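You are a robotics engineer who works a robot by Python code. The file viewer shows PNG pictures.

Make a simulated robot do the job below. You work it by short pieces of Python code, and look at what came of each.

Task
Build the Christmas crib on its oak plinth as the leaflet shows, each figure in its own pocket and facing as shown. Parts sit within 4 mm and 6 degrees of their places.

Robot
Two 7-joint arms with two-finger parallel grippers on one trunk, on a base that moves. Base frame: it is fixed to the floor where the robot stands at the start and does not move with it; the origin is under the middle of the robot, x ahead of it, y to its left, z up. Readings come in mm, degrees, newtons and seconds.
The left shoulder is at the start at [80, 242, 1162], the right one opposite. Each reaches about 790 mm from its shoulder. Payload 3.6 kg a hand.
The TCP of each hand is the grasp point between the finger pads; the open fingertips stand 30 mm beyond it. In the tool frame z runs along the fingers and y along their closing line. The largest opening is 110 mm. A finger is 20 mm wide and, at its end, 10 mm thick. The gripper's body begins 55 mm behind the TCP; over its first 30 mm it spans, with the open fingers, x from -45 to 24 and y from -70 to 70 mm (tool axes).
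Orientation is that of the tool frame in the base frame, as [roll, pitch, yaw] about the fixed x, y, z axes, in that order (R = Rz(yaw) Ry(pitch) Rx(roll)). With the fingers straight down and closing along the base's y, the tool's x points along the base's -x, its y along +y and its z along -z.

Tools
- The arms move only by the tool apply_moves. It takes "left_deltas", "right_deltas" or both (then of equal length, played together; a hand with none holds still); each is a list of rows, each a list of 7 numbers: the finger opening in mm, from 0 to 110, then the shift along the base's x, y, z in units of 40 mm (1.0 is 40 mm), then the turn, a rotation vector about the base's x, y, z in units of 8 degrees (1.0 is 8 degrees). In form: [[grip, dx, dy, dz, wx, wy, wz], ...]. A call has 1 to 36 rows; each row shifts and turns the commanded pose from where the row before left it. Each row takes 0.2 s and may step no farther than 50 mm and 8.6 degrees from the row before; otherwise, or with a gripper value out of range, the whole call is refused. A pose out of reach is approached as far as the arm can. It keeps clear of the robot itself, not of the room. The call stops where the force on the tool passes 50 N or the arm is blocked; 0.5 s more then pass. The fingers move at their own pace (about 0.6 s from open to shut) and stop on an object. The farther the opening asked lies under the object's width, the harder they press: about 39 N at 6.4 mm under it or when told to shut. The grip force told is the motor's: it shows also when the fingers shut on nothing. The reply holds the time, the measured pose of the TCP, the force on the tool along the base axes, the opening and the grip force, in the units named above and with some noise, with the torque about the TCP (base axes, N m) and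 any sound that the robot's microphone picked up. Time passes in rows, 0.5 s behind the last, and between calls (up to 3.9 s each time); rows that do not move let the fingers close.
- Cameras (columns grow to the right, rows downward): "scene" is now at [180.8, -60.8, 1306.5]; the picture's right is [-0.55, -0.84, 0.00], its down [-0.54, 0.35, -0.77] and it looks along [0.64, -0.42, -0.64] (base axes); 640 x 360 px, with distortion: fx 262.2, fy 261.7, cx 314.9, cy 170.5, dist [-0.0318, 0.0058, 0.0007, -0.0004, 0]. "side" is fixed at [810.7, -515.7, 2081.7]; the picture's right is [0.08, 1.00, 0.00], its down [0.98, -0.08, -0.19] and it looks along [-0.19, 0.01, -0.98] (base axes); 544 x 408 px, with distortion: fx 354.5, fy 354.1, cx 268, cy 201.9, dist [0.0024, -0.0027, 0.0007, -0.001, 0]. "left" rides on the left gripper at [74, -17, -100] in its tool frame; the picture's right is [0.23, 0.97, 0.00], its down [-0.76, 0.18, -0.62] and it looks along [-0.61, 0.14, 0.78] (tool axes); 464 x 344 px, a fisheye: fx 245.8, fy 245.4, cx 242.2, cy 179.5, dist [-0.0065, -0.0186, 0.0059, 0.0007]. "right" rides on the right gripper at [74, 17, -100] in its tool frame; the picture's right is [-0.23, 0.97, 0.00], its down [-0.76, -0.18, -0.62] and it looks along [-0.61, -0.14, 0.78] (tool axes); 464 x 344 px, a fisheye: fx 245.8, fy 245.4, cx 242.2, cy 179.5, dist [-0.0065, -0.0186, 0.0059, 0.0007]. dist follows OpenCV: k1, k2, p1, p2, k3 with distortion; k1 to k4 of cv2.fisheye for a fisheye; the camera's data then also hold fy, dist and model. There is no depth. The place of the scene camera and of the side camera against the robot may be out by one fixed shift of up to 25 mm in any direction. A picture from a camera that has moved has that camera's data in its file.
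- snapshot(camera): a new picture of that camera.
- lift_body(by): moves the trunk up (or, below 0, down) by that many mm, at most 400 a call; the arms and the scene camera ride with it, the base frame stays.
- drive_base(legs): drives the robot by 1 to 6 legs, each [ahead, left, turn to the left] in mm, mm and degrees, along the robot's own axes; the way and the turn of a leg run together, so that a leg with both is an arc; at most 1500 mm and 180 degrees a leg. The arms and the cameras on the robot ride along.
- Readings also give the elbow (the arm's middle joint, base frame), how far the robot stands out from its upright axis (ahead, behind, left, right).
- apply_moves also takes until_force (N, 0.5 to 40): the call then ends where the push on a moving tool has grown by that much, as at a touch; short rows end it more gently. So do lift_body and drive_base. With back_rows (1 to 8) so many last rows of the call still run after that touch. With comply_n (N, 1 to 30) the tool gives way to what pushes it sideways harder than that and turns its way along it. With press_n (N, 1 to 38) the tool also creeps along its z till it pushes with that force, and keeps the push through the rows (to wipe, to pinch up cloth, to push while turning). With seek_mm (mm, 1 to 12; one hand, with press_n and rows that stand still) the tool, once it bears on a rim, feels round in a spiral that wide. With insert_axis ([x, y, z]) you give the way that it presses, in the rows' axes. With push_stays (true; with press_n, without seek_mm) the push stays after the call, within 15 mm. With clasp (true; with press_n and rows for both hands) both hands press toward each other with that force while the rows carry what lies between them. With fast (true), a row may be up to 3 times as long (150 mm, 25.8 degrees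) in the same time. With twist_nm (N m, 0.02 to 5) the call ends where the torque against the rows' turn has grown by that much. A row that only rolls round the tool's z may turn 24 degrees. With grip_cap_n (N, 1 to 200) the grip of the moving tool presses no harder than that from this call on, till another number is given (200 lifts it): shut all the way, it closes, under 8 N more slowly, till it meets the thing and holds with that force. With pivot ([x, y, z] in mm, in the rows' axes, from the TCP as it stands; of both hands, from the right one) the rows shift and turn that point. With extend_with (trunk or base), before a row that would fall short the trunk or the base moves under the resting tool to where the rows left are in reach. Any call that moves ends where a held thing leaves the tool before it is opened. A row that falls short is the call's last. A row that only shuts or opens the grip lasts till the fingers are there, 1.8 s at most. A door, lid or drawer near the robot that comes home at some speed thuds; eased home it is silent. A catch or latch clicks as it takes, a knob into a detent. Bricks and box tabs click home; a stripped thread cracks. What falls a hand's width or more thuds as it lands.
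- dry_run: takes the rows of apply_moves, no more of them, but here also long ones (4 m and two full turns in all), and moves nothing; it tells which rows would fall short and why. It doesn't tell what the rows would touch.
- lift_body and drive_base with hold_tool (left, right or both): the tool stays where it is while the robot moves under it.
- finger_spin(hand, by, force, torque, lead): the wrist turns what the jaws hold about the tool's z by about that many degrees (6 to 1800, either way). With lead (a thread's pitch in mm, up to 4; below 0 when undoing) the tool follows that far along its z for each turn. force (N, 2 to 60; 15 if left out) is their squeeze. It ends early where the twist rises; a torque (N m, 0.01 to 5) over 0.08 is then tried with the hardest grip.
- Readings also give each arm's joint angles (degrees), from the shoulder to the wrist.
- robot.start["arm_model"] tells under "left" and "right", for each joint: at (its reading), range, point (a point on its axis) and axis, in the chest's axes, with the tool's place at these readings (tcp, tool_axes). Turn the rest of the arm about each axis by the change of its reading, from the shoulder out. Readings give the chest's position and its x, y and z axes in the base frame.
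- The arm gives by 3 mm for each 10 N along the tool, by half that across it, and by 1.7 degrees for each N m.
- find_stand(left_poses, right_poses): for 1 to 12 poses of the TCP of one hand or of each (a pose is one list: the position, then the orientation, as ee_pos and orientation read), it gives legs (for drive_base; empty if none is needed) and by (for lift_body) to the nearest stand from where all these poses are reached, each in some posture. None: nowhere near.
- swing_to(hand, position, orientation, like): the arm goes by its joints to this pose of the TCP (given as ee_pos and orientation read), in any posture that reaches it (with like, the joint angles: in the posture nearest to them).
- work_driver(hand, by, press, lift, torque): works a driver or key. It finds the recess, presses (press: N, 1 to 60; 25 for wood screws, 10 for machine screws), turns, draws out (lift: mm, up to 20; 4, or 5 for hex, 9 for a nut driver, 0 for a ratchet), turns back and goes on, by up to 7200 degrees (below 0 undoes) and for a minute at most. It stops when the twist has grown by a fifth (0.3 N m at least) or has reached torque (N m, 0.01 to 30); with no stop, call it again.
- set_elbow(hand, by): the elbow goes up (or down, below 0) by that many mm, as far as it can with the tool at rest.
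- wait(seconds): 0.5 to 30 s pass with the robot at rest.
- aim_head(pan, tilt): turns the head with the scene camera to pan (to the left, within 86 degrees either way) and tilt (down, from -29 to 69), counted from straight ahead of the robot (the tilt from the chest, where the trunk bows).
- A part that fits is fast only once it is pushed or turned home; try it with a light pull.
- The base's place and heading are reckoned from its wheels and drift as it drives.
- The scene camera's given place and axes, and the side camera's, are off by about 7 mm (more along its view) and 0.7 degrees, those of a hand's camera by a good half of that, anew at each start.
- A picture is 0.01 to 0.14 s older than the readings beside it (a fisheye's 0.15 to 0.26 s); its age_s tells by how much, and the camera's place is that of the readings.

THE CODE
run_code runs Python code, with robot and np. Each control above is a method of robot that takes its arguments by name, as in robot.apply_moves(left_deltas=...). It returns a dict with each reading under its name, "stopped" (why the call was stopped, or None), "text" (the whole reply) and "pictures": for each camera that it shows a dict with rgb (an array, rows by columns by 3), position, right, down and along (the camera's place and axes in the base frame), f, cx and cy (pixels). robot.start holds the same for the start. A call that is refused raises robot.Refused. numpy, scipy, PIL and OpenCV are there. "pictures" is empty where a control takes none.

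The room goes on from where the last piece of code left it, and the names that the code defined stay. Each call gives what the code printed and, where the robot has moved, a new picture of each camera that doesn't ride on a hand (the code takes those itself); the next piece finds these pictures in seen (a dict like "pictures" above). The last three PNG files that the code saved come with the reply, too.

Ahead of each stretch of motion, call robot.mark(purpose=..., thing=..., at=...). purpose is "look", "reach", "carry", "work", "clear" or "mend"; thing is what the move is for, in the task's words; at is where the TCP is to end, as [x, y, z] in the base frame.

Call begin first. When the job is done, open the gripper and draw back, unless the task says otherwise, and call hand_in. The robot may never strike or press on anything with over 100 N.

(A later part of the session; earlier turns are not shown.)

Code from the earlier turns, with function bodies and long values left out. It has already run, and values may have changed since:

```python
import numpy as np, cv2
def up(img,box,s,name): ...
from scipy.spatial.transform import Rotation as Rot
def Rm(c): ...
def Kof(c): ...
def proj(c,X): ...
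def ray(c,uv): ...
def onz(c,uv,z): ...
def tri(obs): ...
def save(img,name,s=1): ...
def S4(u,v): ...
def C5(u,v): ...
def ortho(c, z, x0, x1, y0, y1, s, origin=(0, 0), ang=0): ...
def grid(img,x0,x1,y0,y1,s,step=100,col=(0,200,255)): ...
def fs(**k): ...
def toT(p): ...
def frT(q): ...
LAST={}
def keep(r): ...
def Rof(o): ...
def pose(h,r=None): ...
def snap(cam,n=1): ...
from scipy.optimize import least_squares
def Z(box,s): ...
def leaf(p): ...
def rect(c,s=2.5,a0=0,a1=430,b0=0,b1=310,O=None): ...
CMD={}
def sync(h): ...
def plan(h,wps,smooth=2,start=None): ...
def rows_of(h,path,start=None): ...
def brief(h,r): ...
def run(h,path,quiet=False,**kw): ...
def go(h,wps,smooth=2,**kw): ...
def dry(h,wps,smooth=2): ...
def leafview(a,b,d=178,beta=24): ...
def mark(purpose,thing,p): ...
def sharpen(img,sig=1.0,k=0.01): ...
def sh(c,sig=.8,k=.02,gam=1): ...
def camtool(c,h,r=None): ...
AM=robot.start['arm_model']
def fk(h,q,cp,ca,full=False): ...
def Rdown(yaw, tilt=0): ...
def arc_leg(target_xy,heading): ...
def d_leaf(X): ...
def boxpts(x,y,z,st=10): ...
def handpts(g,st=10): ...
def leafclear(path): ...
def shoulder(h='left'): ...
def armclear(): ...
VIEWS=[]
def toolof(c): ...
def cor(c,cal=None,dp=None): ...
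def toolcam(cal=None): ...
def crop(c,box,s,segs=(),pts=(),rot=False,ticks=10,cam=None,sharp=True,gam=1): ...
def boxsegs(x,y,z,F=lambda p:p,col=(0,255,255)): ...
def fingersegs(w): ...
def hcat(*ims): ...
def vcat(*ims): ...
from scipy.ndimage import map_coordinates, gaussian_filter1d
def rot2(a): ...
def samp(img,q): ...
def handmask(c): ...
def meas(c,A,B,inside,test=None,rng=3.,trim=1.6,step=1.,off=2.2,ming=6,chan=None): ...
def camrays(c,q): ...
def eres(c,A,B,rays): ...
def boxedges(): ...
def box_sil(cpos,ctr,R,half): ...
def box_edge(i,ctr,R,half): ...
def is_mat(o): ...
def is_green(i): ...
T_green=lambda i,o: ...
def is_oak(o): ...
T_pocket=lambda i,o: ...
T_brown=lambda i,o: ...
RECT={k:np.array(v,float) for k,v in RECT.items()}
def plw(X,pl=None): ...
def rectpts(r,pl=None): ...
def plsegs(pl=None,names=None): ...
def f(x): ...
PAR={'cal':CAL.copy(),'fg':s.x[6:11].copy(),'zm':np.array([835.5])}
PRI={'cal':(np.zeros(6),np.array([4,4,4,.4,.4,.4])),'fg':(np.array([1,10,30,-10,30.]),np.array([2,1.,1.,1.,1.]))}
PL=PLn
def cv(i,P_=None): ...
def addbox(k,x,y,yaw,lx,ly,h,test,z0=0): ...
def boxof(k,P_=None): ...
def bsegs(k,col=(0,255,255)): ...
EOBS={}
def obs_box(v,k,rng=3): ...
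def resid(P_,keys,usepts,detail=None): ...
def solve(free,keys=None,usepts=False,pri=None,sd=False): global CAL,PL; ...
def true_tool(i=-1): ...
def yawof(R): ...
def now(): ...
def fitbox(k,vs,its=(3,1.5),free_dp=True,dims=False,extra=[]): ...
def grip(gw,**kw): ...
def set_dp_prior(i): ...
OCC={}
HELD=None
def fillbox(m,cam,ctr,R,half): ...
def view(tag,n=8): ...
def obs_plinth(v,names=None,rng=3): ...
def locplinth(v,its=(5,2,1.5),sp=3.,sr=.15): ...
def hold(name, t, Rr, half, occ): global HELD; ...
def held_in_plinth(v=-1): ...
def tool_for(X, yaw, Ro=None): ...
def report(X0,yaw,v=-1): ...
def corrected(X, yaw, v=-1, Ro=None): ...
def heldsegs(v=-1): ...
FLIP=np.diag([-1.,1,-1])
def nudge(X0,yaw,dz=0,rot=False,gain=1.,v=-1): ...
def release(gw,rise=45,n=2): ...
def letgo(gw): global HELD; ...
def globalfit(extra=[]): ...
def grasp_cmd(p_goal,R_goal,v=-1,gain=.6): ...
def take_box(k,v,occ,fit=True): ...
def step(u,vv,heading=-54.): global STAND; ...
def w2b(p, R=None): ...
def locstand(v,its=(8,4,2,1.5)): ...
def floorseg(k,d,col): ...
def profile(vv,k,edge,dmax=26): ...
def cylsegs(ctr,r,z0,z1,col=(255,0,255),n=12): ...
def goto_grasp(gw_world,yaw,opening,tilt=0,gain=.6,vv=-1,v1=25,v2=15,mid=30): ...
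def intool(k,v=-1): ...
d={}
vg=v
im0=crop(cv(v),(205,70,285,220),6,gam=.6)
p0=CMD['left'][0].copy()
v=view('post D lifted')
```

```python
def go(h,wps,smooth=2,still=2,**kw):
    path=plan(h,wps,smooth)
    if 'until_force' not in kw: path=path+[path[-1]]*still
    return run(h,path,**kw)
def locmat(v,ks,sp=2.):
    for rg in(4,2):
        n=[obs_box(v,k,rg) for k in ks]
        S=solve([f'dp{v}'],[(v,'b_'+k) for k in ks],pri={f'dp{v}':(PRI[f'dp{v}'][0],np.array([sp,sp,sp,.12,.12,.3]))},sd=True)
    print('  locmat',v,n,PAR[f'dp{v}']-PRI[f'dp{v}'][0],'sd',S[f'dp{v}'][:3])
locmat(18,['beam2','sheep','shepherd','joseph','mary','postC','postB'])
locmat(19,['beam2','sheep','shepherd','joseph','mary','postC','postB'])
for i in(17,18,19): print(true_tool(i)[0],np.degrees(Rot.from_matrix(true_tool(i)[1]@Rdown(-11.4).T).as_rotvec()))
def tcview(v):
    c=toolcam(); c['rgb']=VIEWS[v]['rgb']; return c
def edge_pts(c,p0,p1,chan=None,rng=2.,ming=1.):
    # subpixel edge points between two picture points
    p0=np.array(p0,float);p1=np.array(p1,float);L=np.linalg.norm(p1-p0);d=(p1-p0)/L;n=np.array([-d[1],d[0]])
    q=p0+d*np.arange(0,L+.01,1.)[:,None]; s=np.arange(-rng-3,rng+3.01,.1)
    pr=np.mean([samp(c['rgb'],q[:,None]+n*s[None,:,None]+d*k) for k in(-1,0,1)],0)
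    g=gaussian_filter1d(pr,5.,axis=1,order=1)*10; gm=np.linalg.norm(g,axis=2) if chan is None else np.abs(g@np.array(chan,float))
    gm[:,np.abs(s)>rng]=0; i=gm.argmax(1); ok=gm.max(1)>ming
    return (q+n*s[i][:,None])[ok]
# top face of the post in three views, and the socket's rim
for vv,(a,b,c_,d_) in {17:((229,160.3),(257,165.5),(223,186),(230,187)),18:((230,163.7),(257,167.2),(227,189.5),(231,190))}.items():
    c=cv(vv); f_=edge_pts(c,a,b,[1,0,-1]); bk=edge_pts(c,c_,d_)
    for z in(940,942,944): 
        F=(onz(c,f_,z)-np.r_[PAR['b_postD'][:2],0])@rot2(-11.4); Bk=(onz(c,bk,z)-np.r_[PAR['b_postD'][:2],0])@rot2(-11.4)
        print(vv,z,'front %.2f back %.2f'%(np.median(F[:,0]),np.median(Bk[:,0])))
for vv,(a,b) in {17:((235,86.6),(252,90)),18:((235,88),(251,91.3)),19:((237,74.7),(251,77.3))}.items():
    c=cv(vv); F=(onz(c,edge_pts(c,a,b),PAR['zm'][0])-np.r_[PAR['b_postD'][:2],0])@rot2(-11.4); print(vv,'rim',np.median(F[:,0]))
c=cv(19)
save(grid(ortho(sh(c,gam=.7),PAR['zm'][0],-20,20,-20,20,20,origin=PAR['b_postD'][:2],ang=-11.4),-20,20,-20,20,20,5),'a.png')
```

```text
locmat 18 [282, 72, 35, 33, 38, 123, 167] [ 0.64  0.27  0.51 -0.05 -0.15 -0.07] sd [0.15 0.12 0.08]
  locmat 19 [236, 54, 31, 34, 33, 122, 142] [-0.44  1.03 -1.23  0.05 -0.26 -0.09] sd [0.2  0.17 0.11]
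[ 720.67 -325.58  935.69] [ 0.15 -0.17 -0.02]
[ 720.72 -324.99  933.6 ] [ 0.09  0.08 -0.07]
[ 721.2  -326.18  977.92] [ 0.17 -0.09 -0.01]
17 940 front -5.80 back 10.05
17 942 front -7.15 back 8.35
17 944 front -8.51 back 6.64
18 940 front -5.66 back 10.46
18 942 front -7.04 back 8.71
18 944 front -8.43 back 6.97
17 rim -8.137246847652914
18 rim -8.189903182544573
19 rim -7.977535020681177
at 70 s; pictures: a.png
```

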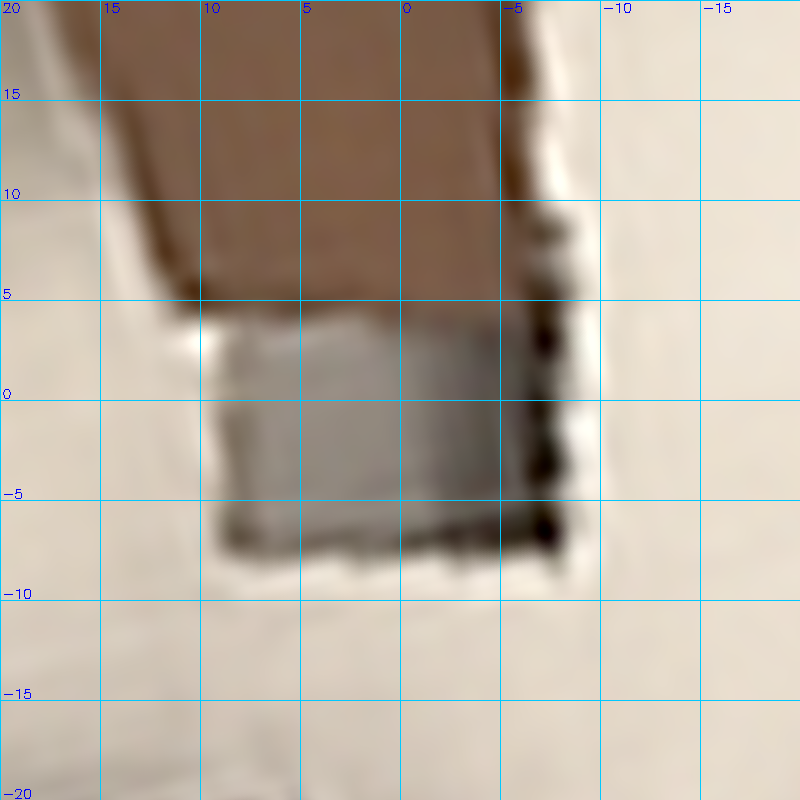

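```python
def fit_held(v,edges,pri_t,sd_t,pri_r,sd_r,half,Rbase=None,sd_half=None,its=(2.5,1.5),top=None,show=True):
    """edges: list of (A,B,t0,t1,chan): ends in units of half (z from 0 underside to 2 top), part of the edge used"""
    c=tcview(v); Rb=FLIP if Rbase is None else Rbase
    x=np.r_[pri_t,pri_r,half].astype(float); x0=x.copy(); sdv=np.r_[sd_t,sd_r,sd_half if sd_half is not None else [1e-3]*3]
    def ends(x,e):
        R=Rb@Rot.from_rotvec(np.radians(x[3:6])).as_matrix(); A=x[:3]+R@(np.array(e[0])*x[6:9]); B=x[:3]+R@(np.array(e[1])*x[6:9]); return A,B
    for rg in its:
        O=[]
        for e in edges:
            A,B=ends(x,e); q=proj(c,[A+(B-A)*e[2],A+(B-A)*e[3]])
            n=max(1,int(np.linalg.norm(q[1]-q[0])/15)); ts=np.linspace(e[2],e[3],n+1); qq=proj(c,A+(B-A)*ts[:,None])
            pts=np.vstack([edge_pts(c,qq[i],qq[i+1],e[4],rg) for i in range(n)]); O.append(camrays(c,pts) if len(pts) else np.zeros((0,3)))
        def f(x):
            r=[eres(c,*ends(x,e),o)/(.2*np.sqrt(max(len(o)/4,1))) for e,o in zip(edges,O) if len(o)]
            r.append((x-x0)/sdv)
            if top is not None: r.append([(x[2]-2*x[8]-top[0])/top[1]])
            return np.concatenate(r)
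        s=least_squares(f,x,loss='soft_l1',x_scale=sdv); x=s.x
    sd=np.sqrt(np.diag(np.linalg.inv(s.jac.T@s.jac)))
    print('  held t',x[:3],'rot',x[3:6],'size',2*x[6:9],'sd',sd,'res',[(len(o),round(float(np.median(eres(c,*ends(x,e),o))),2),round(float(eres(c,*ends(x,e),o).std()),2)) for e,o in zip(edges,O) if len(o)])
    return x[:3],Rb@Rot.from_rotvec(np.radians(x[3:6])).as_matrix(),x[6:9]
# part frame: X = look direction, Y = left, Z up.  The camera is at -X, a little to -Y.
POSTE=[((-1,-1,0),(-1,1,0),.15,.85,[1,0,-1]),((-1,1,0),(-1,1,2),.06,.5,None),((1,-1,0),(1,-1,2),.02,.12,None),((-1,-1,2),(-1,1,2),.12,.88,[1,0,-1]),((1,-1,2),(1,1,2),.06,.22,None),((1,-1,2),(1,1,2),.82,.94,None)]
t,Rr,half=fit_held(19,POSTE,[-.4,0,106],[.3,.4,5],[0,0,0],[.3,.2,.3],[7.9,7.9,57.5],sd_half=[.1,.1,3],top=(-8.9,.4))
hold('post',t,Rr,half,[([0,0,60],[9,9,62])])
save(crop(cv(19),(205,70,285,220),7,heldsegs(19)),'a.png')
def tool_cmd(X,yaw): 
    p,R=tool_for(X,yaw); return w2b(p,R)
pt,Rt=tool_cmd([40,-85,8],0); print(pt,yawof(Rt),np.linalg.norm(pt+[0,0,190]-shoulder()))
W=[dict(p=[715,-335,1070],v=30),dict(p=[690,-450,1075],R=Rt),dict(p=[pt[0]-20,pt[1]+130,1050]),dict(p=pt+[0,0,70]),dict(p=pt,v=20)]
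print(leafclear(plan('left',W))); dry('left',W+[dict(p=pt-[0,0,28])])
```

```text
held t [ -0.48  -0.36 105.92] rot [-0.16 -0.01  0.01] size [ 15.54  15.68 114.69] sd [0.26 0.12 0.91 0.21 0.15 0.25 0.06 0.08 0.44] res [(13, -0.05, 0.13), (25, 0.02, 0.17), (5, -0.0, 0.16), (27, -0.0, 0.1), (6, 0.0, 0.57), (4, -0.03, 0.15)]
[ 773.46 -966.13  959.24] -4.214637684325405 564.1804282475556
138.97120020849383
26 rows every row is in reach
at 70 s; pictures: scene, side, a.png
```

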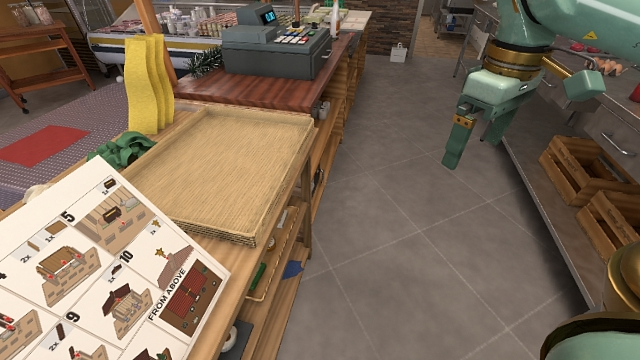

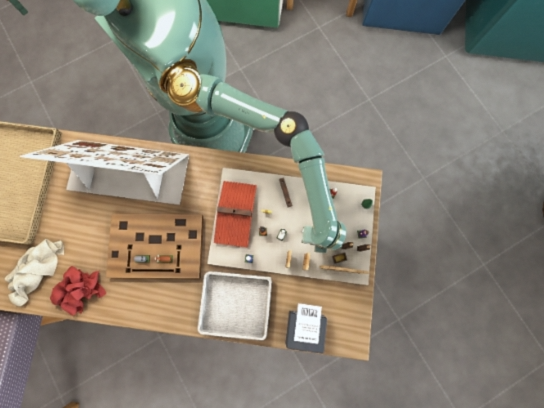

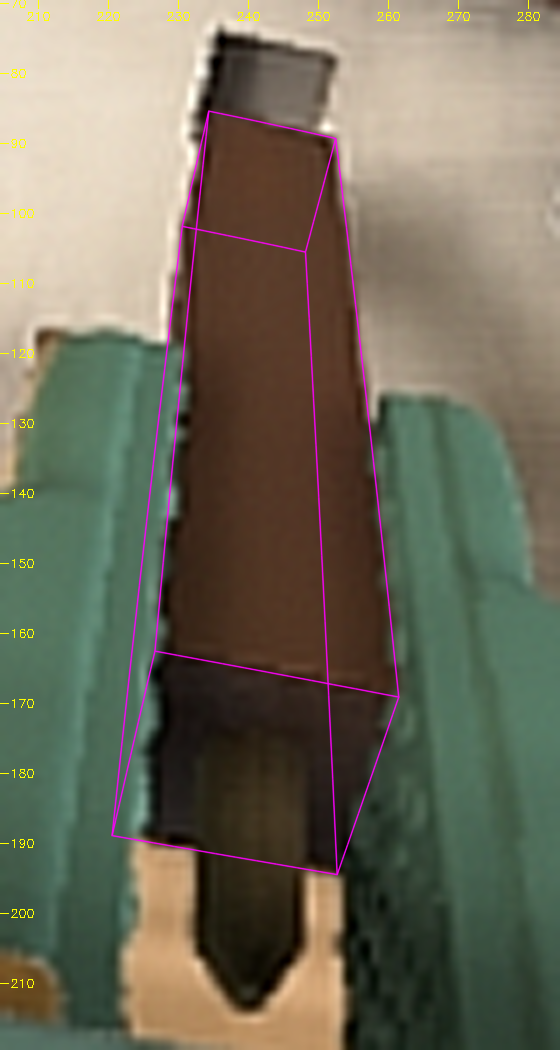

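```python
r=go('left',W); print(armclear())
v=view('post over BR'); locplinth(v); report([40,-85],0)
t,Rr,half=fit_held(v,POSTE[1:],HELD['t'],[.3,.3,.01],[0,0,0],[.3,.2,.3],HELD['half'],top=(-8.8,.4))
save(crop(cv(v),(150,20,340,220),6,plsegs()+heldsegs()),'a.png')
```

```text
t=75.7 stop=None p=[ 772.3 -966.5  959.1] err=[-1.16 -0.37 -0.14] rerr=[ 0.33 -0.13 -0.39] F=[0.1, 0.5, -0.8] tq=[0.01, 0.04, 0.03] w=14.7 gf=39.1
   q [-62.0, 137.4, 45.2, 53.1, 146.6, -88.1, 76.2] elb [588.3, -751.5, 1215.6] chest [85.6, -797.3, 1162.5]
    left_mean force [-0.21, 0.17, -0.17]
    right_mean force [0.08, -0.19, -0.22]
    left joints allow a turn about the tool's z of [250.0, -100.0]
(np.float64(122.58142263988563), np.float64(156.25746330790255))
view 20 post over BR
  loc n=857 rms=0.11px dp-prior [ 0.49  0.09 -0.37 -0.08  0.02 -0.11] sd [0.16 0.15 0.21 0.07 0.07 0.02]
  part off by [ 0.21 -0.39  7.3 ] rot [ 0.15 -0.09 -0.47]
  held t [ -0.61  -0.21 105.92] rot [-0.15 -0.02 -0.16] size [ 15.54  15.68 114.69] sd [0.24 0.1  0.01 0.16 0.12 0.28 0.   0.   0.  ] res [(25, -0.0, 0.41), (5, 0.06, 0.07), (27, -0.08, 0.2), (6, 0.19, 0.18), (4, 0.14, 0.21)]
at 76 s; pictures: scene, side, a.png
```

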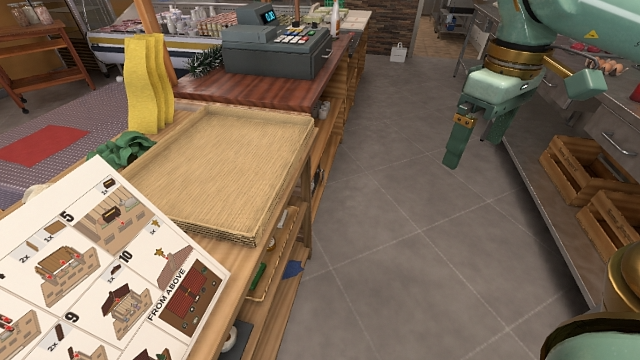

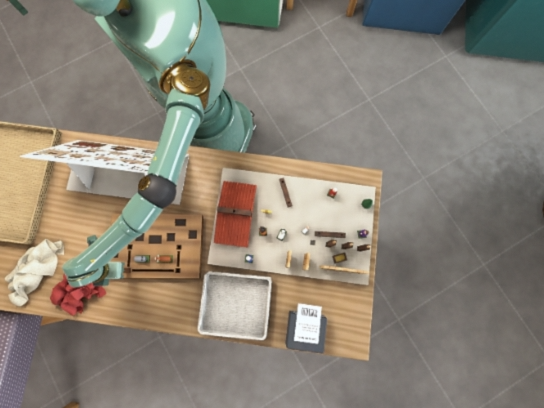

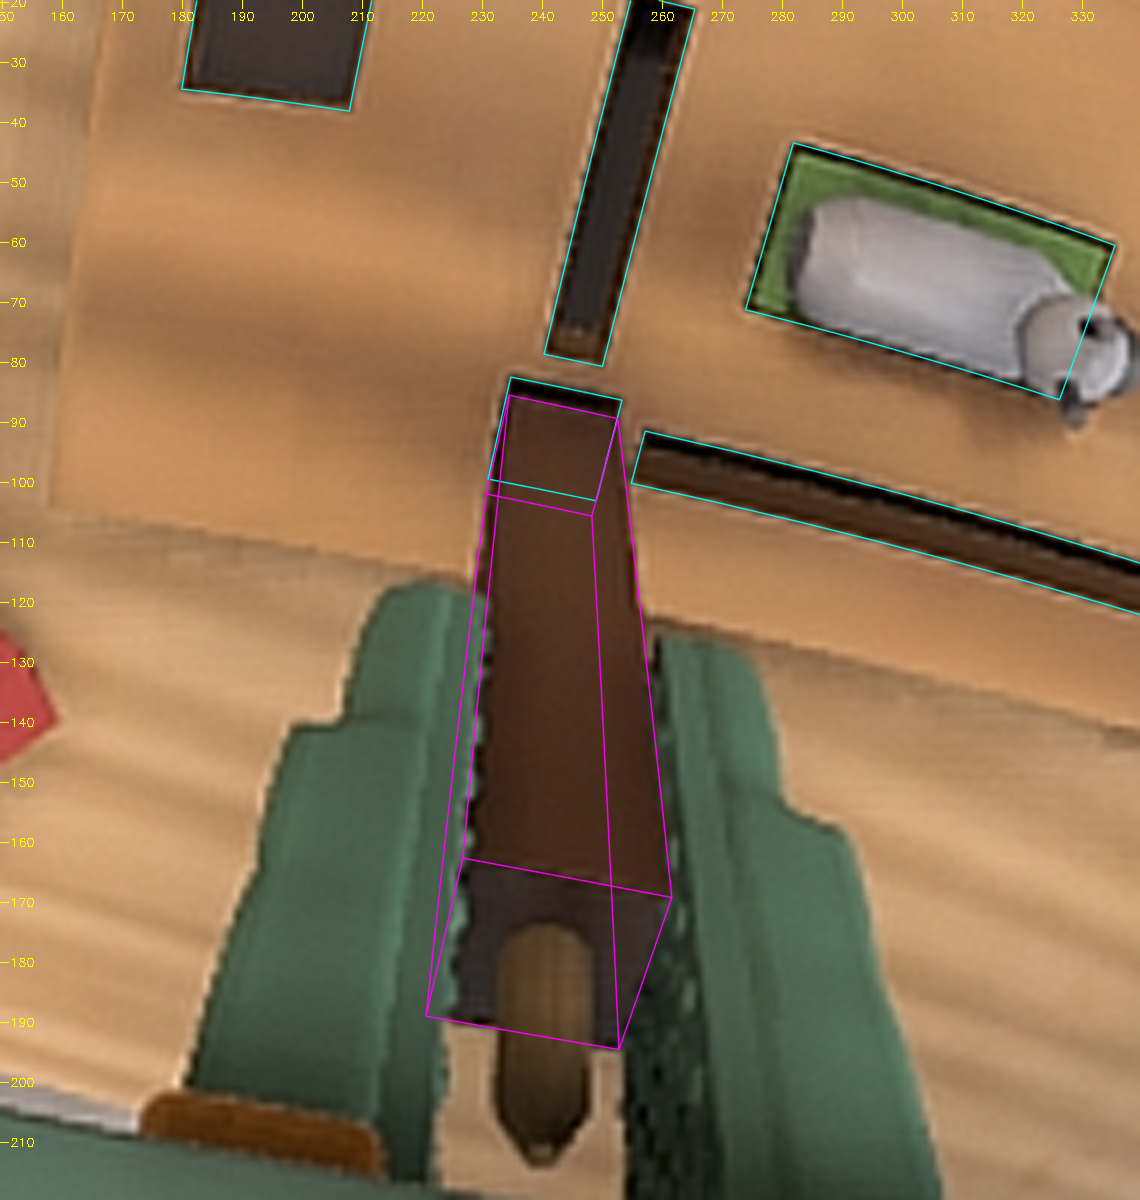

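```python
w=nudge([40,-85],0,-5.6,rot=True); w['v']=4
r=go('left',[w],smooth=1)
v=view('post at rim BR'); locplinth(v,its=(3,1.5)); report([40,-85],0)
save(crop(cv(v),(215,60,275,125),14,plsegs()+heldsegs(),gam=.6),'a.png')
```

```text
t=76.8 stop=None p=[ 772.8 -966.7  955.8] err=[-0.48 -0.97  2.16] rerr=[ 0.15  0.18 -0.56] F=[-0.9, -1.3, 1.7] tq=[-0.11, 0.17, -0.05] w=14.7 gf=39.1
   q [-62.9, 137.6, 45.3, 52.1, 147.0, -87.9, 75.9] elb [588.7, -752.4, 1212.6] chest [85.3, -797.3, 1162.5]
    left_mean force [-1.1, -0.64, 1.58]
    right_mean force [-0.27, -0.37, -0.16]
    left joints allow a turn about the tool's z of [250.0, -100.0]
view 21 post at rim BR
  loc n=866 rms=0.11px dp-prior [ 1.03 -0.69 -0.68 -0.08  0.    0.03] sd [0.15 0.14 0.2  0.07 0.07 0.02]
  part off by [ 0.66 -0.62  3.06] rot [-0.01  0.17 -0.01]
at 77 s; pictures: scene, side, a.png
```

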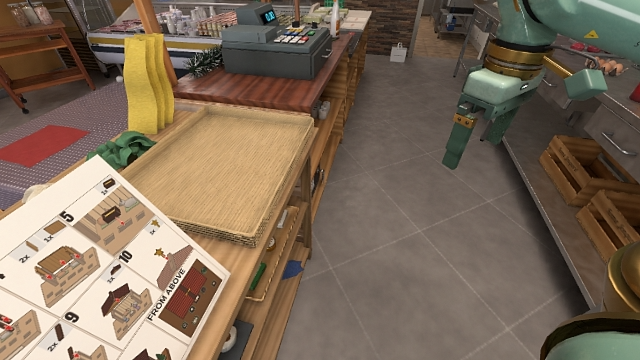

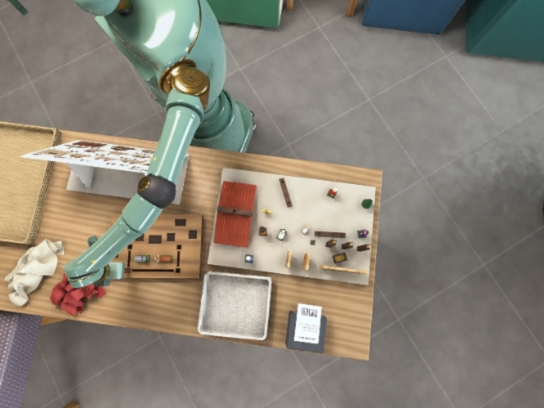

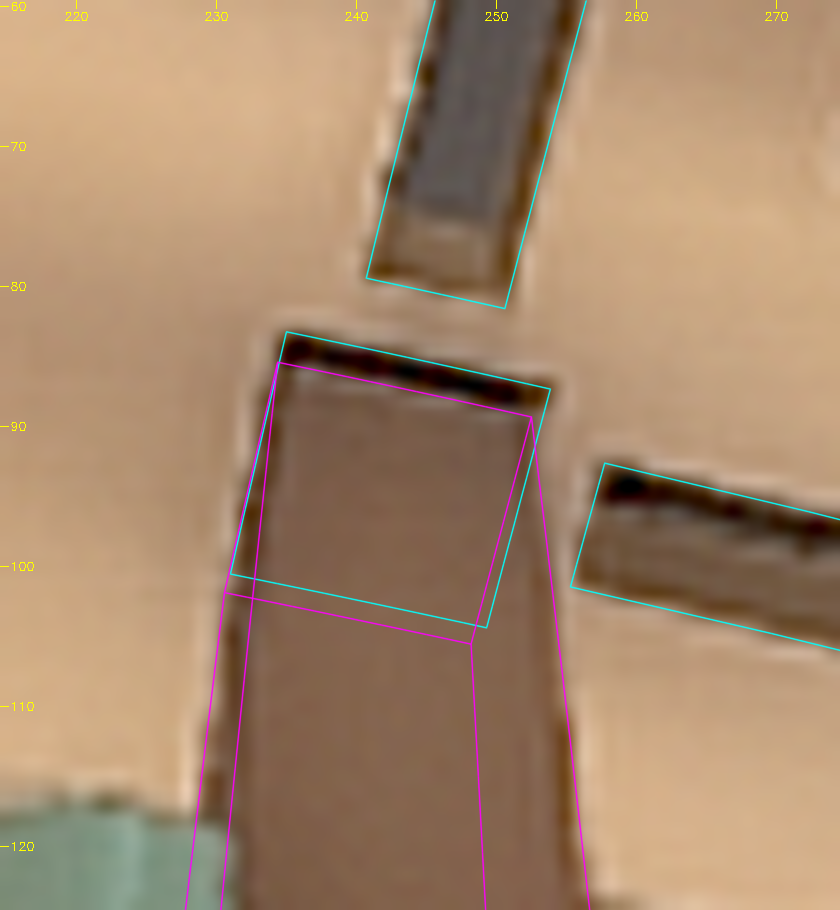

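```python
d=rot2(PL[3])@np.array([-.7,.1,2.2])
r=go('left',[dict(p=CMD['left'][0]+d)],smooth=1)
v=view('post at rim BR 2'); locplinth(v,its=(3,1.5)); report([40,-85],0)
save(crop(cv(v),(215,60,275,125),14,plsegs()+heldsegs(),gam=.6),'a.png')
```

```text
t=77.8 stop=None p=[ 774.3 -965.2  956.4] err=[1.71 0.38 0.56] rerr=[ 0.23 -0.12 -0.36] F=[-0.8, -0.3, -0.1] tq=[0.01, 0.03, -0.01] w=14.7 gf=38.9
   q [-62.5, 137.6, 45.1, 52.6, 146.7, -87.8, 76.2] elb [594.1, -755.5, 1212.6] chest [85.7, -797.3, 1162.5]
    left_mean force [-0.09, 0.53, 0.0]
    right_mean force [0.22, -0.06, -0.16]
    left joints allow a turn about the tool's z of [250.0, -100.0]
view 22 post at rim BR 2
  loc n=864 rms=0.11px dp-prior [-0.83 -0.86 -0.7  -0.03 -0.02 -0.05] sd [0.15 0.14 0.2  0.07 0.07 0.02]
  part off by [0.63 0.11 3.69] rot [ 0.15 -0.14  0.07]
at 78 s; pictures: scene, side, a.png
```

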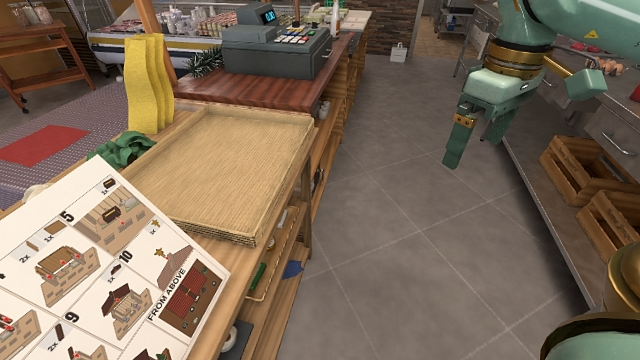

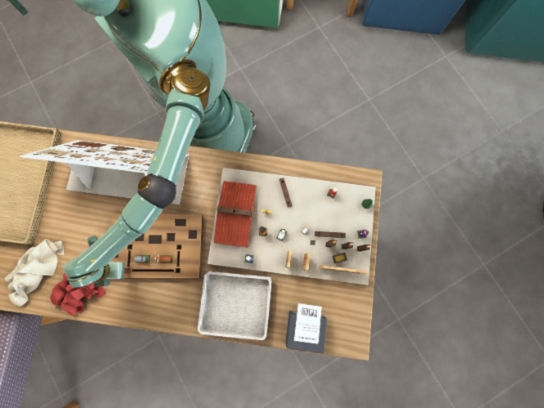

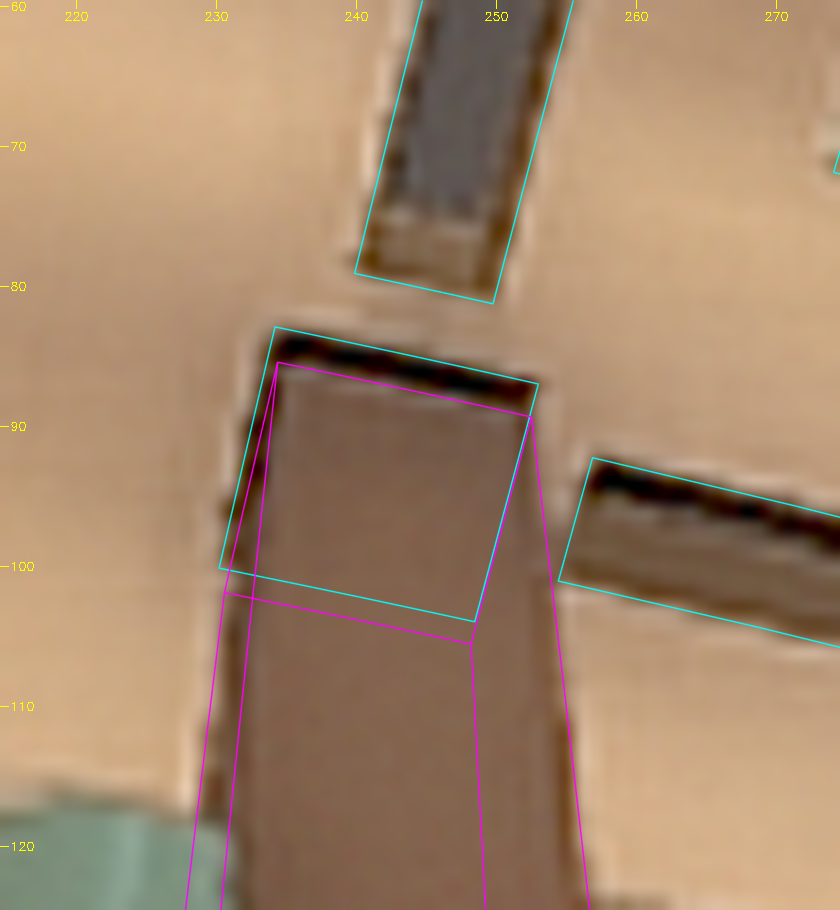

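```python
d=rot2(PL[3])@np.array([-1.15,-.1,0])
r=go('left',[dict(p=CMD['left'][0]+d)],smooth=0)
v=view('post at rim BR 3'); locplinth(v,its=(3,1.5)); report([40,-85],0)
save(crop(cv(v),(215,60,275,125),14,plsegs()+heldsegs(),gam=.6),'a.png')
```

```text
t=78.7 stop=None p=[ 772.9 -966.1  954.9] err=[ 1.47 -0.51 -0.94] rerr=[ 0.23 -0.12 -0.36] F=[0.0, -0.1, -1.2] tq=[-0.03, -0.01, 0.02] w=14.7 gf=38.7
   q [-62.2, 137.4, 45.0, 53.3, 146.4, -87.5, 76.6] elb [588.8, -753.2, 1213.2] chest [85.7, -797.3, 1162.5]
    left_mean force [-0.11, 0.25, -0.37]
    right_mean force [-0.16, -0.3, -0.2]
    left joints allow a turn about the tool's z of [250.0, -100.0]
view 23 post at rim BR 3
  loc n=870 rms=0.11px dp-prior [ 0.01 -1.41  0.39 -0.08  0.06 -0.08] sd [0.15 0.14 0.2  0.07 0.07 0.02]
  part off by [-0.57 -0.6   4.38] rot [ 0.13 -0.09  0.03]
at 79 s; pictures: scene, side, a.png
```

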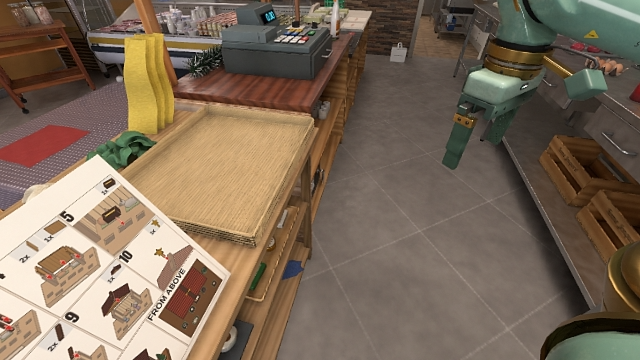

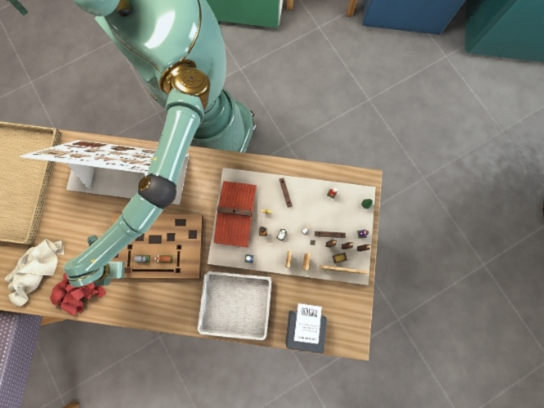

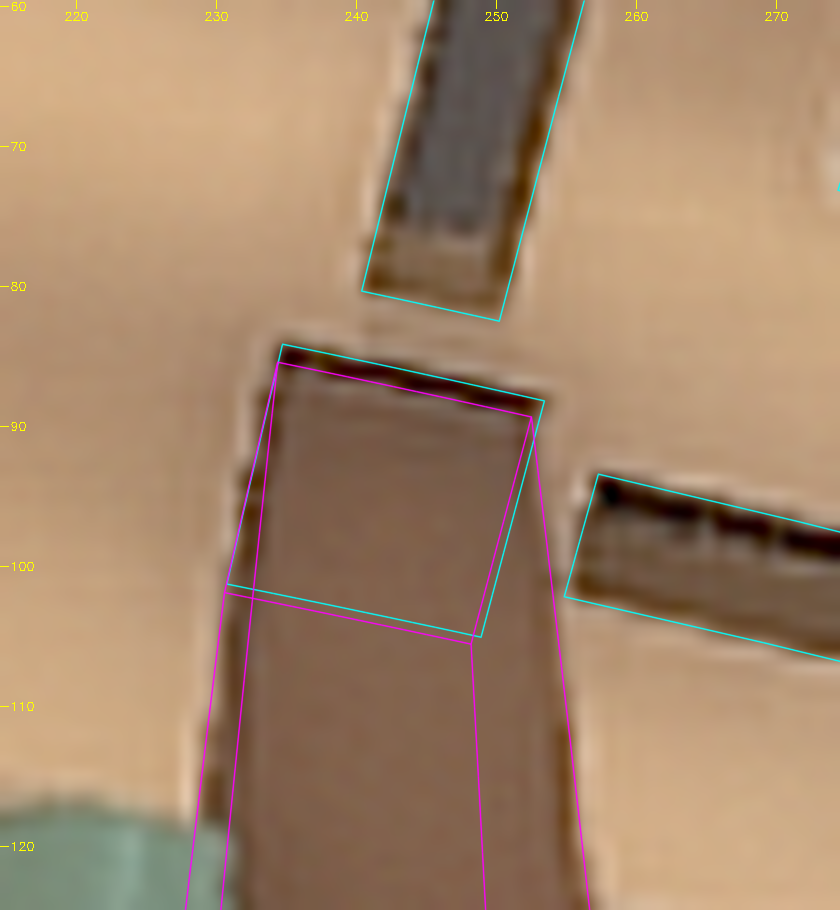

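```python
d=rot2(PL[3])@np.array([0,.6,-1.]); p0=CMD['left'][0].copy()
r=go('left',[dict(p=p0+d,v=1.5),dict(p=p0+d+[0,0,-24],v=3)],smooth=0,until_force=5)
v=view('post down BR'); locplinth(v,its=(3,1.5)); report([40,-85],0)
save(crop(cv(v),(215,60,275,125),14,plsegs()+heldsegs(),gam=.6),'a.png')
```

```text
t=81.0 stop=stopped in row 9 (left hand): the force on the tool changed by as much as was asked; the commanded pose now lies on the row's line, as far along as the tool got p=[ 772.4 -965.4  937.2] err=[ 0.92 -0.41  6.36] rerr=[ 0.03 -0.11 -0.26] F=[-1.0, 0.1, 1.2] tq=[-0.11, 0.03, 0.02] w=14.7 gf=38.9
   q [-64.3, 137.5, 44.9, 53.1, 145.5, -84.8, 75.4] elb [590.8, -753.1, 1206.4] chest [85.3, -797.1, 1162.5]
    left joints allow a turn about the tool's z of [250.0, -100.0]
    stopped in row 9 (left hand) the force on the tool changed by as much as was asked; the commanded pose now lies on the row's line, as far along as the tool got
view 24 post down BR
  loc n=872 rms=0.11px dp-prior [ 0.54 -0.84 -0.24  0.    0.14 -0.17] sd [0.13 0.12 0.19 0.07 0.07 0.02]
  part off by [ -0.82  -0.06 -14.35] rot [0.07 0.05 0.02]
at 81 s; pictures: scene, side, a.png
```

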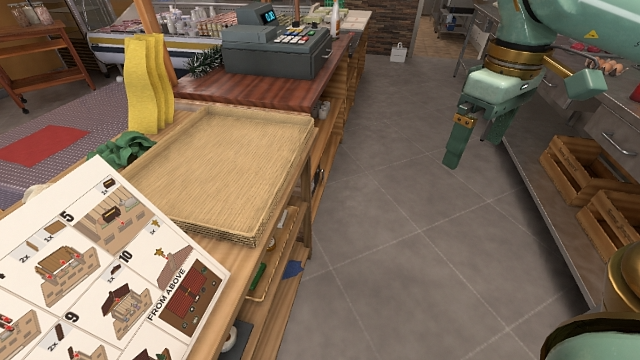

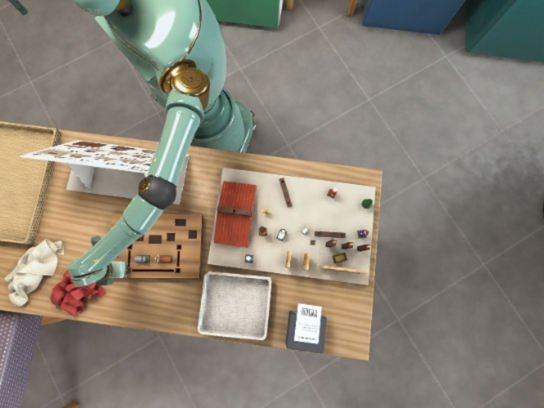

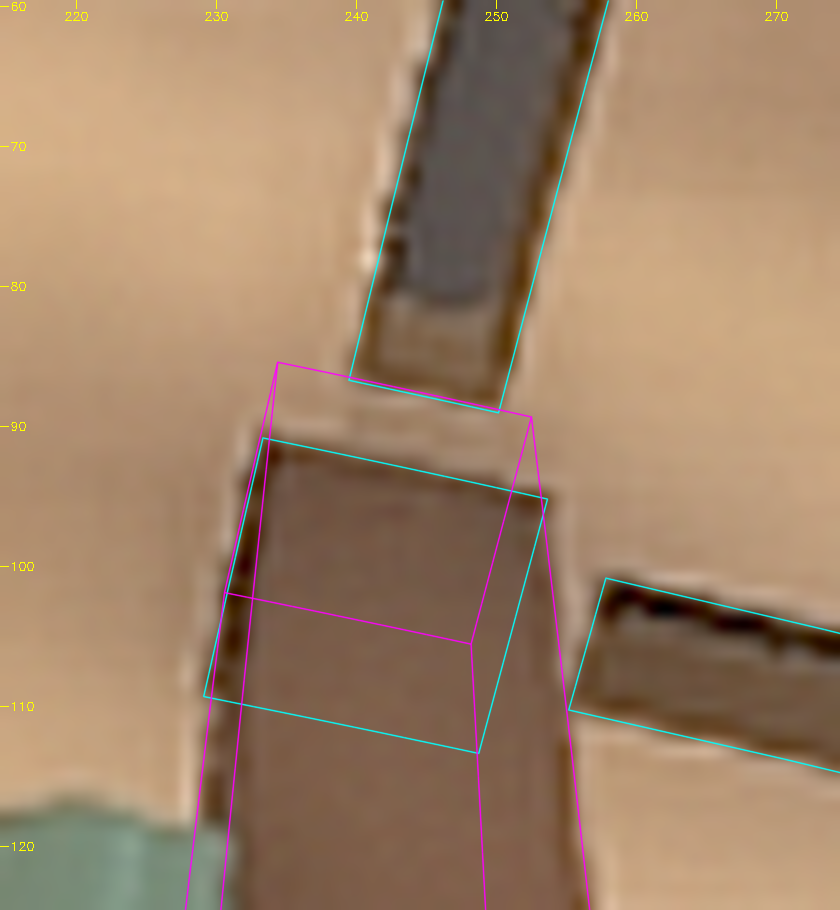

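```python
print(LAST['chest position'],LAST['chest axes'])
def chest_at(u,vv,hd):
    xy=frT([u,vv]); Rz=rot2(hd); tilt=np.radians(9.9)
    Ry=np.array([[np.cos(tilt),0,np.sin(tilt)],[0,1,0],[-np.sin(tilt),0,np.cos(tilt)]])
    return np.r_[xy,1162]+Rz@[63,-3,0],Rz@Ry
L1,L2=313.5,289.5
def armsol(p,R,cp,C,branch=1):
    S=cp+C@np.array([19.4,242,0]); Wr=p-R[:,2]*190; d=Wr-S; D=np.linalg.norm(d)
    if D>L1+L2-1: return D,None
    n=d/D; a=(D*D+L1*L1-L2*L2)/(2*D); rr=np.sqrt(max(L1*L1-a*a,0))
    e1=np.cross([0,0,1.],n); e1/=np.linalg.norm(e1); e2=np.cross(n,e1)
    sw=np.radians(np.arange(-20,130,4.)); E=S+n*a+rr*(np.cos(sw)[:,None]*e1+np.sin(sw)[:,None]*e2)
    U=(E-S)@C/L1; F=(Wr-E)@C/L2
    j2=np.degrees(np.arcsin(np.clip(U[:,1],-1,1))); j1=np.degrees(np.arctan2(U[:,0],-U[:,2]))
    if branch: j2=180-j2; j1=j1-180
    j1=(j1+128)%360-128
    ok=(j1>-63)&(j1<167)&(j2<144)&(E[:,2]>1120)
    t=np.linspace(0,1,12)[:,None]
    cl=np.array([min(d_leaf(S+(e-S)*t).min(),d_leaf(e+(Wr-e)*t).min()) for e in E]); ok&=cl>95
    return D,np.degrees(sw[ok])
TG={'A':(753,-165,935),'B':(742,-219,935),'C':(731,-272,935),'FL':(706.6,-793,937),'BL':(786,-799,937),'FR':(694,-962.5,937),'w1':(784,-361,940),'w2':(773,-417,940),'bw':(811,-252,940),'sL':(746.5,-796,940),'sR':(734,-965.5,940),'sB':(781,-869,940),
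'mg':(781,-238,875),'mgP':(673,-876,880),'baby':(674,-347,870),'jo':(704,-150,895),'joP':(661,-929,900),'ma':(763,-552,885),'maP':(669,-821,890),'b1':(536,-407,870),'b2':(697,-264,870),'bR':(734,-965.5,980),'roof':(602,-590,925),'roofP':(740,-881,1035),'star':(600,-482,890),'shp':(672,-497,900),'king':(551,-242,900),'kingP':(617,-987,905),'tree':(595,-120,900),'treeP':(715,-1014,905),'sheepP':(620,-786,880)}
def teststand(u,vv,hd,lim=587):
    cp,C=chest_at(u,vv,hd); bad=[]
    for k,p in TG.items():
        D,sw=armsol(np.array(p,float),Rdown(0),cp,C)
        if sw is None or D>lim or not len(sw): bad.append(f'{k}:{D:.0f}'+('' if sw is None or len(sw) else 'j'))
    return bad
print('now',teststand(-280,-744,-54.3))
for hd in(-54,-60,-66,-72):
    for vv in(-620,-640,-660,-680,-700,-720):
        print(hd,vv,teststand(-280,vv,hd))
```

```text
[85.3, -797.1, 1162.5] [[0.5757, -0.7995, -0.1712], [0.8115, 0.5843, 0.0002], [0.0998, -0.139, 0.9852]]
now ['A:685', 'B:638', 'C:594', 'bw:667', 'mg:659', 'jo:668', 'tree:633', 'treeP:547j']
-54 -620 ['FR:560j', 'sR:590j', 'sB:564j', 'mgP:491j', 'joP:517j', 'bR:589j', 'kingP:534j', 'treeP:615']
-54 -640 ['A:598', 'FR:548j', 'bw:590', 'sR:579j', 'sB:556j', 'joP:505j', 'bR:578j', 'kingP:521j', 'treeP:603']
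-54 -660 ['A:614', 'FR:537j', 'bw:604', 'sR:569j', 'mg:595', 'jo:594', 'joP:494j', 'bR:568j', 'kingP:508j', 'treeP:591j']
-54 -680 ['A:630', 'FR:527j', 'bw:619', 'sR:559j', 'mg:610', 'jo:611', 'bR:558j', 'kingP:495j', 'treeP:580j']
-54 -700 ['A:647', 'B:602', 'bw:633', 'sR:550j', 'mg:625', 'jo:629', 'bR:549j', 'kingP:483j', 'tree:590', 'treeP:570j']
-54 -720 ['A:664', 'B:618', 'bw:648', 'sR:541j', 'mg:640', 'jo:646', 'kingP:471j', 'tree:609', 'treeP:560j']
-60 -620 ['A:594', 'FR:537j', 'sR:567j', 'bR:567j', 'kingP:510j', 'treeP:592j']
-60 -640 ['A:611', 'FR:526j', 'bw:599', 'sR:557j', 'mg:590', 'jo:592', 'bR:556j', 'kingP:496j', 'treeP:580j']
-60 -660 ['A:627', 'bw:614', 'sR:547j', 'mg:605', 'jo:609', 'kingP:484j', 'treeP:569j']
-60 -680 ['A:644', 'B:598', 'bw:629', 'mg:621', 'jo:627', 'tree:590', 'treeP:558j']
-60 -700 ['A:661', 'B:615', 'bw:644', 'mg:636', 'jo:644', 'tree:609', 'treeP:548j']
-60 -720 ['A:679', 'B:631', 'bw:659', 'mg:652', 'jo:662', 'tree:628', 'treeP:538j']
-66 -620 ['A:610', 'bw:597', 'mg:588', 'jo:592', 'treeP:570j']
-66 -640 ['A:627', 'bw:612', 'mg:603', 'jo:609', 'treeP:559j']
-66 -660 ['A:644', 'B:597', 'bw:627', 'mg:619', 'jo:627', 'tree:592', 'treeP:548j']
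-66 -680 ['A:661', 'B:614', 'bw:642', 'mg:635', 'jo:645', 'tree:611']
-66 -700 ['A:678', 'B:631', 'bw:658', 'mg:651', 'jo:663', 'tree:631']
-66 -720 ['A:696', 'B:648', 'C:602', 'bw:674', 'mg:667', 'jo:681', 'b2:592', 'tree:650']
-72 -620 ['A:628', 'bw:612', 'mg:604', 'jo:612', 'treeP:550j']
-72 -640 ['A:646', 'B:599', 'bw:627', 'mg:620', 'jo:629', 'tree:596']
-72 -660 ['A:663', 'B:616', 'bw:643', 'mg:636', 'jo:647', 'tree:615']
-72 -680 ['A:680', 'B:633', 'bw:658', 'mg:652', 'jo:665', 'tree:635']
-72 -700 ['A:698', 'B:650', 'C:603', 'bw:675', 'mg:668', 'jo:684', 'b2:594', 'tree:654']
-72 -720 ['A:716', 'B:667', 'C:620', 'w1:600', 'bw:691', 'mg:685', 'jo:702', 'b2:611', 'tree:673']
at 81 s; pictures: none, as the robot has not moved
```

```python
scn=snap('scene')
print('steel table leg',[toT(onz(scn,[q],0)[0]) for q in[(456,77)]],'shelf edge',[toT(onz(scn,[q],180)[0]) for q in[(505,150),(560,222),(610,292)]])
RG=np.array(AM['left']['range'])
def ik(p,R,cp,C,q0,elbow=None):
    def f(q):
        t,Rt,pts,_=fk('left',q,cp,C.T,True); r=[t-p,Rot.from_matrix(Rt@R.T).as_rotvec()*200,(q-q0)*.002]
        return np.concatenate(r)
    s=least_squares(f,np.clip(q0,RG[:,0]+3.01,RG[:,1]-3.01),bounds=(RG[:,0]+3,RG[:,1]-3)); t,Rt,pts,_=fk('left',s.x,cp,C.T,True)
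    return s.x,np.linalg.norm(s.fun[:6]),pts[3]
for hd in(-66,-70,-74):
    for vv in(-560,-575,-590,-605):
        print(hd,vv,teststand(-276,vv,hd))
cp,C=chest_at(-276,-580,-70)
for k,yw in{'king':-30,'b1':12,'star':-11,'tree':-11,'roof':-100,'A':-11,'jo':94,'b2':-97}.items():
    q,e,el=ik(np.array(TG[k],float),Rdown(yw),cp,C,np.array([50,140,-95,105,130,-60,0.])); print(k,np.round(q),round(e,1),np.round(el))
```

```text
steel table leg [array([-1207.11, -4835.65,     0.  ])] shelf edge [array([-1184.7 , -2790.05,   180.  ]), array([-1281.84, -2113.11,   180.  ]), array([-1324.18, -1722.88,   180.  ])]
-66 -560 ['FR:548j', 'sR:576j', 'bR:575j', 'kingP:525j', 'treeP:603']
-66 -575 ['FR:538j', 'sR:567j', 'bR:567j', 'kingP:515j', 'treeP:594j']
-66 -590 ['sR:559j', 'kingP:504j', 'treeP:584j']
-66 -605 ['A:595', 'kingP:494j', 'treeP:575j']
-70 -560 ['sR:563j', 'kingP:510j', 'treeP:589j']
-70 -575 ['treeP:580j']
-70 -590 ['A:594', 'treeP:571j']
-70 -605 ['A:607', 'bw:593', 'jo:590', 'treeP:562j']
-74 -560 ['treeP:576j']
-74 -575 ['A:595', 'treeP:567j']
-74 -590 ['A:607', 'bw:592', 'jo:590', 'treeP:558j']
-74 -605 ['A:620', 'bw:603', 'mg:596', 'jo:604']
king [  48.  144. -137.  108.  161.  -26.  -56.] 19.8 [ 472. -357. 1336.]
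b1 [  29.  136. -119.  136.  142.    5.    6.] 0.0 [ 535. -424. 1349.]
star [  54.  141. -103.  134.   99.  -41.   59.] 0.0 [ 491. -354. 1316.]
tree [  73.  144. -140.   67.  161.  -59.  -34.] 20.0 [ 450. -301. 1250.]
roof [ 56. 132. -81. 139. 106. -62.  -4.] 0.0 [ 533. -370. 1290.]
A [  90.  131. -114.   38.  146.  -91.  -12.] 0.0 [ 514. -320. 1178.]
jo [  82.  135. -132.   50.  161.  -72.   80.] 0.0 [ 494. -311. 1204.]
b2 [  83.  144. -118.   84.  129.  -65.  -80.] 0.0 [ 454. -293. 1214.]
at 81 s; pictures: none, as the robot has not moved
```

```python
cp,C=chest_at(-277,-585,-68)
print(teststand(-277,-585,-68))
for k,yw in{'A':-11,'jo':-86,'mg':15,'bw':78,'baby':140,'b2':-97,'w1':-11}.items():
    q,e,el=ik(np.array(TG[k],float),Rdown(yw),cp,C,np.array([70,135,-100,65,130,-60,0.])); print(k,np.round(q),round(e,1),np.round(el))
OCC['pBR']=[(np.array([40,-85,59.]),np.eye(3),np.array([9,9,60.]))]
p0=CMD['left'][0].copy()
mark('clear','post',p0+[0,0,90])
letgo(32)
r=go('left',[dict(p=p0+[0,0,20],v=15),dict(p=p0+[0,0,70],v=30),dict(p=p0+[-25,45,100],g=36)],still=0)
v=view('BR placed'); save(crop(cv(v),(0,0,464,260),3,plsegs()),'a.png')
```

```text
['sR:556j', 'kingP:501j', 'treeP:581j']
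A [  90.  130. -112.   39.  144.  -92.  -10.] 0.0 [ 511. -315. 1177.]
jo [  99.  141. -109.   51.  129.  -90.  -83.] 0.0 [ 458. -286. 1152.]
mg [  86.  124. -122.   52.  147.  -74.   20.] 0.0 [ 533. -331. 1181.]
bw [  70.  120. -113.   47.  161.  -81.   83.] 0.0 [ 555. -357. 1216.]
baby [  38.  130. -113.  103.  161.  -28.  134.] 0.0 [ 539. -391. 1312.]
b2 [  89.  144. -114.   84.  124.  -72.  -75.] 0.0 [ 441. -282. 1193.]
w1 [ 62. 129. -98.  81. 143. -70.  17.] 0.0 [ 527. -348. 1263.]
t=81.7 stop=None p=[ 773.2 -965.   935.6] err=[ 0.8  0.4 -1.6] rerr=[0. 0. 0.] F=[-0.3, 0.6, 0.0] tq=[0.02, 0.02, -0.01] w=32.1 gf=0.1
   q [-64.3, 137.3, 44.9, 53.3, 145.5, -84.8, 75.4] elb [591.9, -753.2, 1203.7] chest [85.6, -797.3, 1162.5]
    left_mean force [0.18, 0.09, 0.83]
    right_mean force [0.01, 0.17, -0.55]
    left joints allow a turn about the tool's z of [250.0, -100.0]
t=83.6 stop=None p=[ 747.  -920.2 1038.3] err=[-0.4  0.2  1.1] rerr=[-0.01 -0.2  -0.3 ] F=[0.8, -0.1, -0.1] tq=[-0.03, 0.0, -0.03] w=35.7 gf=0.0
   q [-43.1, 128.4, 39.5, 71.4, 146.1, -95.5, 86.2] elb [586.0, -681.0, 1266.2] chest [85.6, -797.1, 1162.5]
    left joints allow a turn about the tool's z of [270.0, -100.0]
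view 25 BR placed
at 84 s; pictures: scene, side, a.png
```

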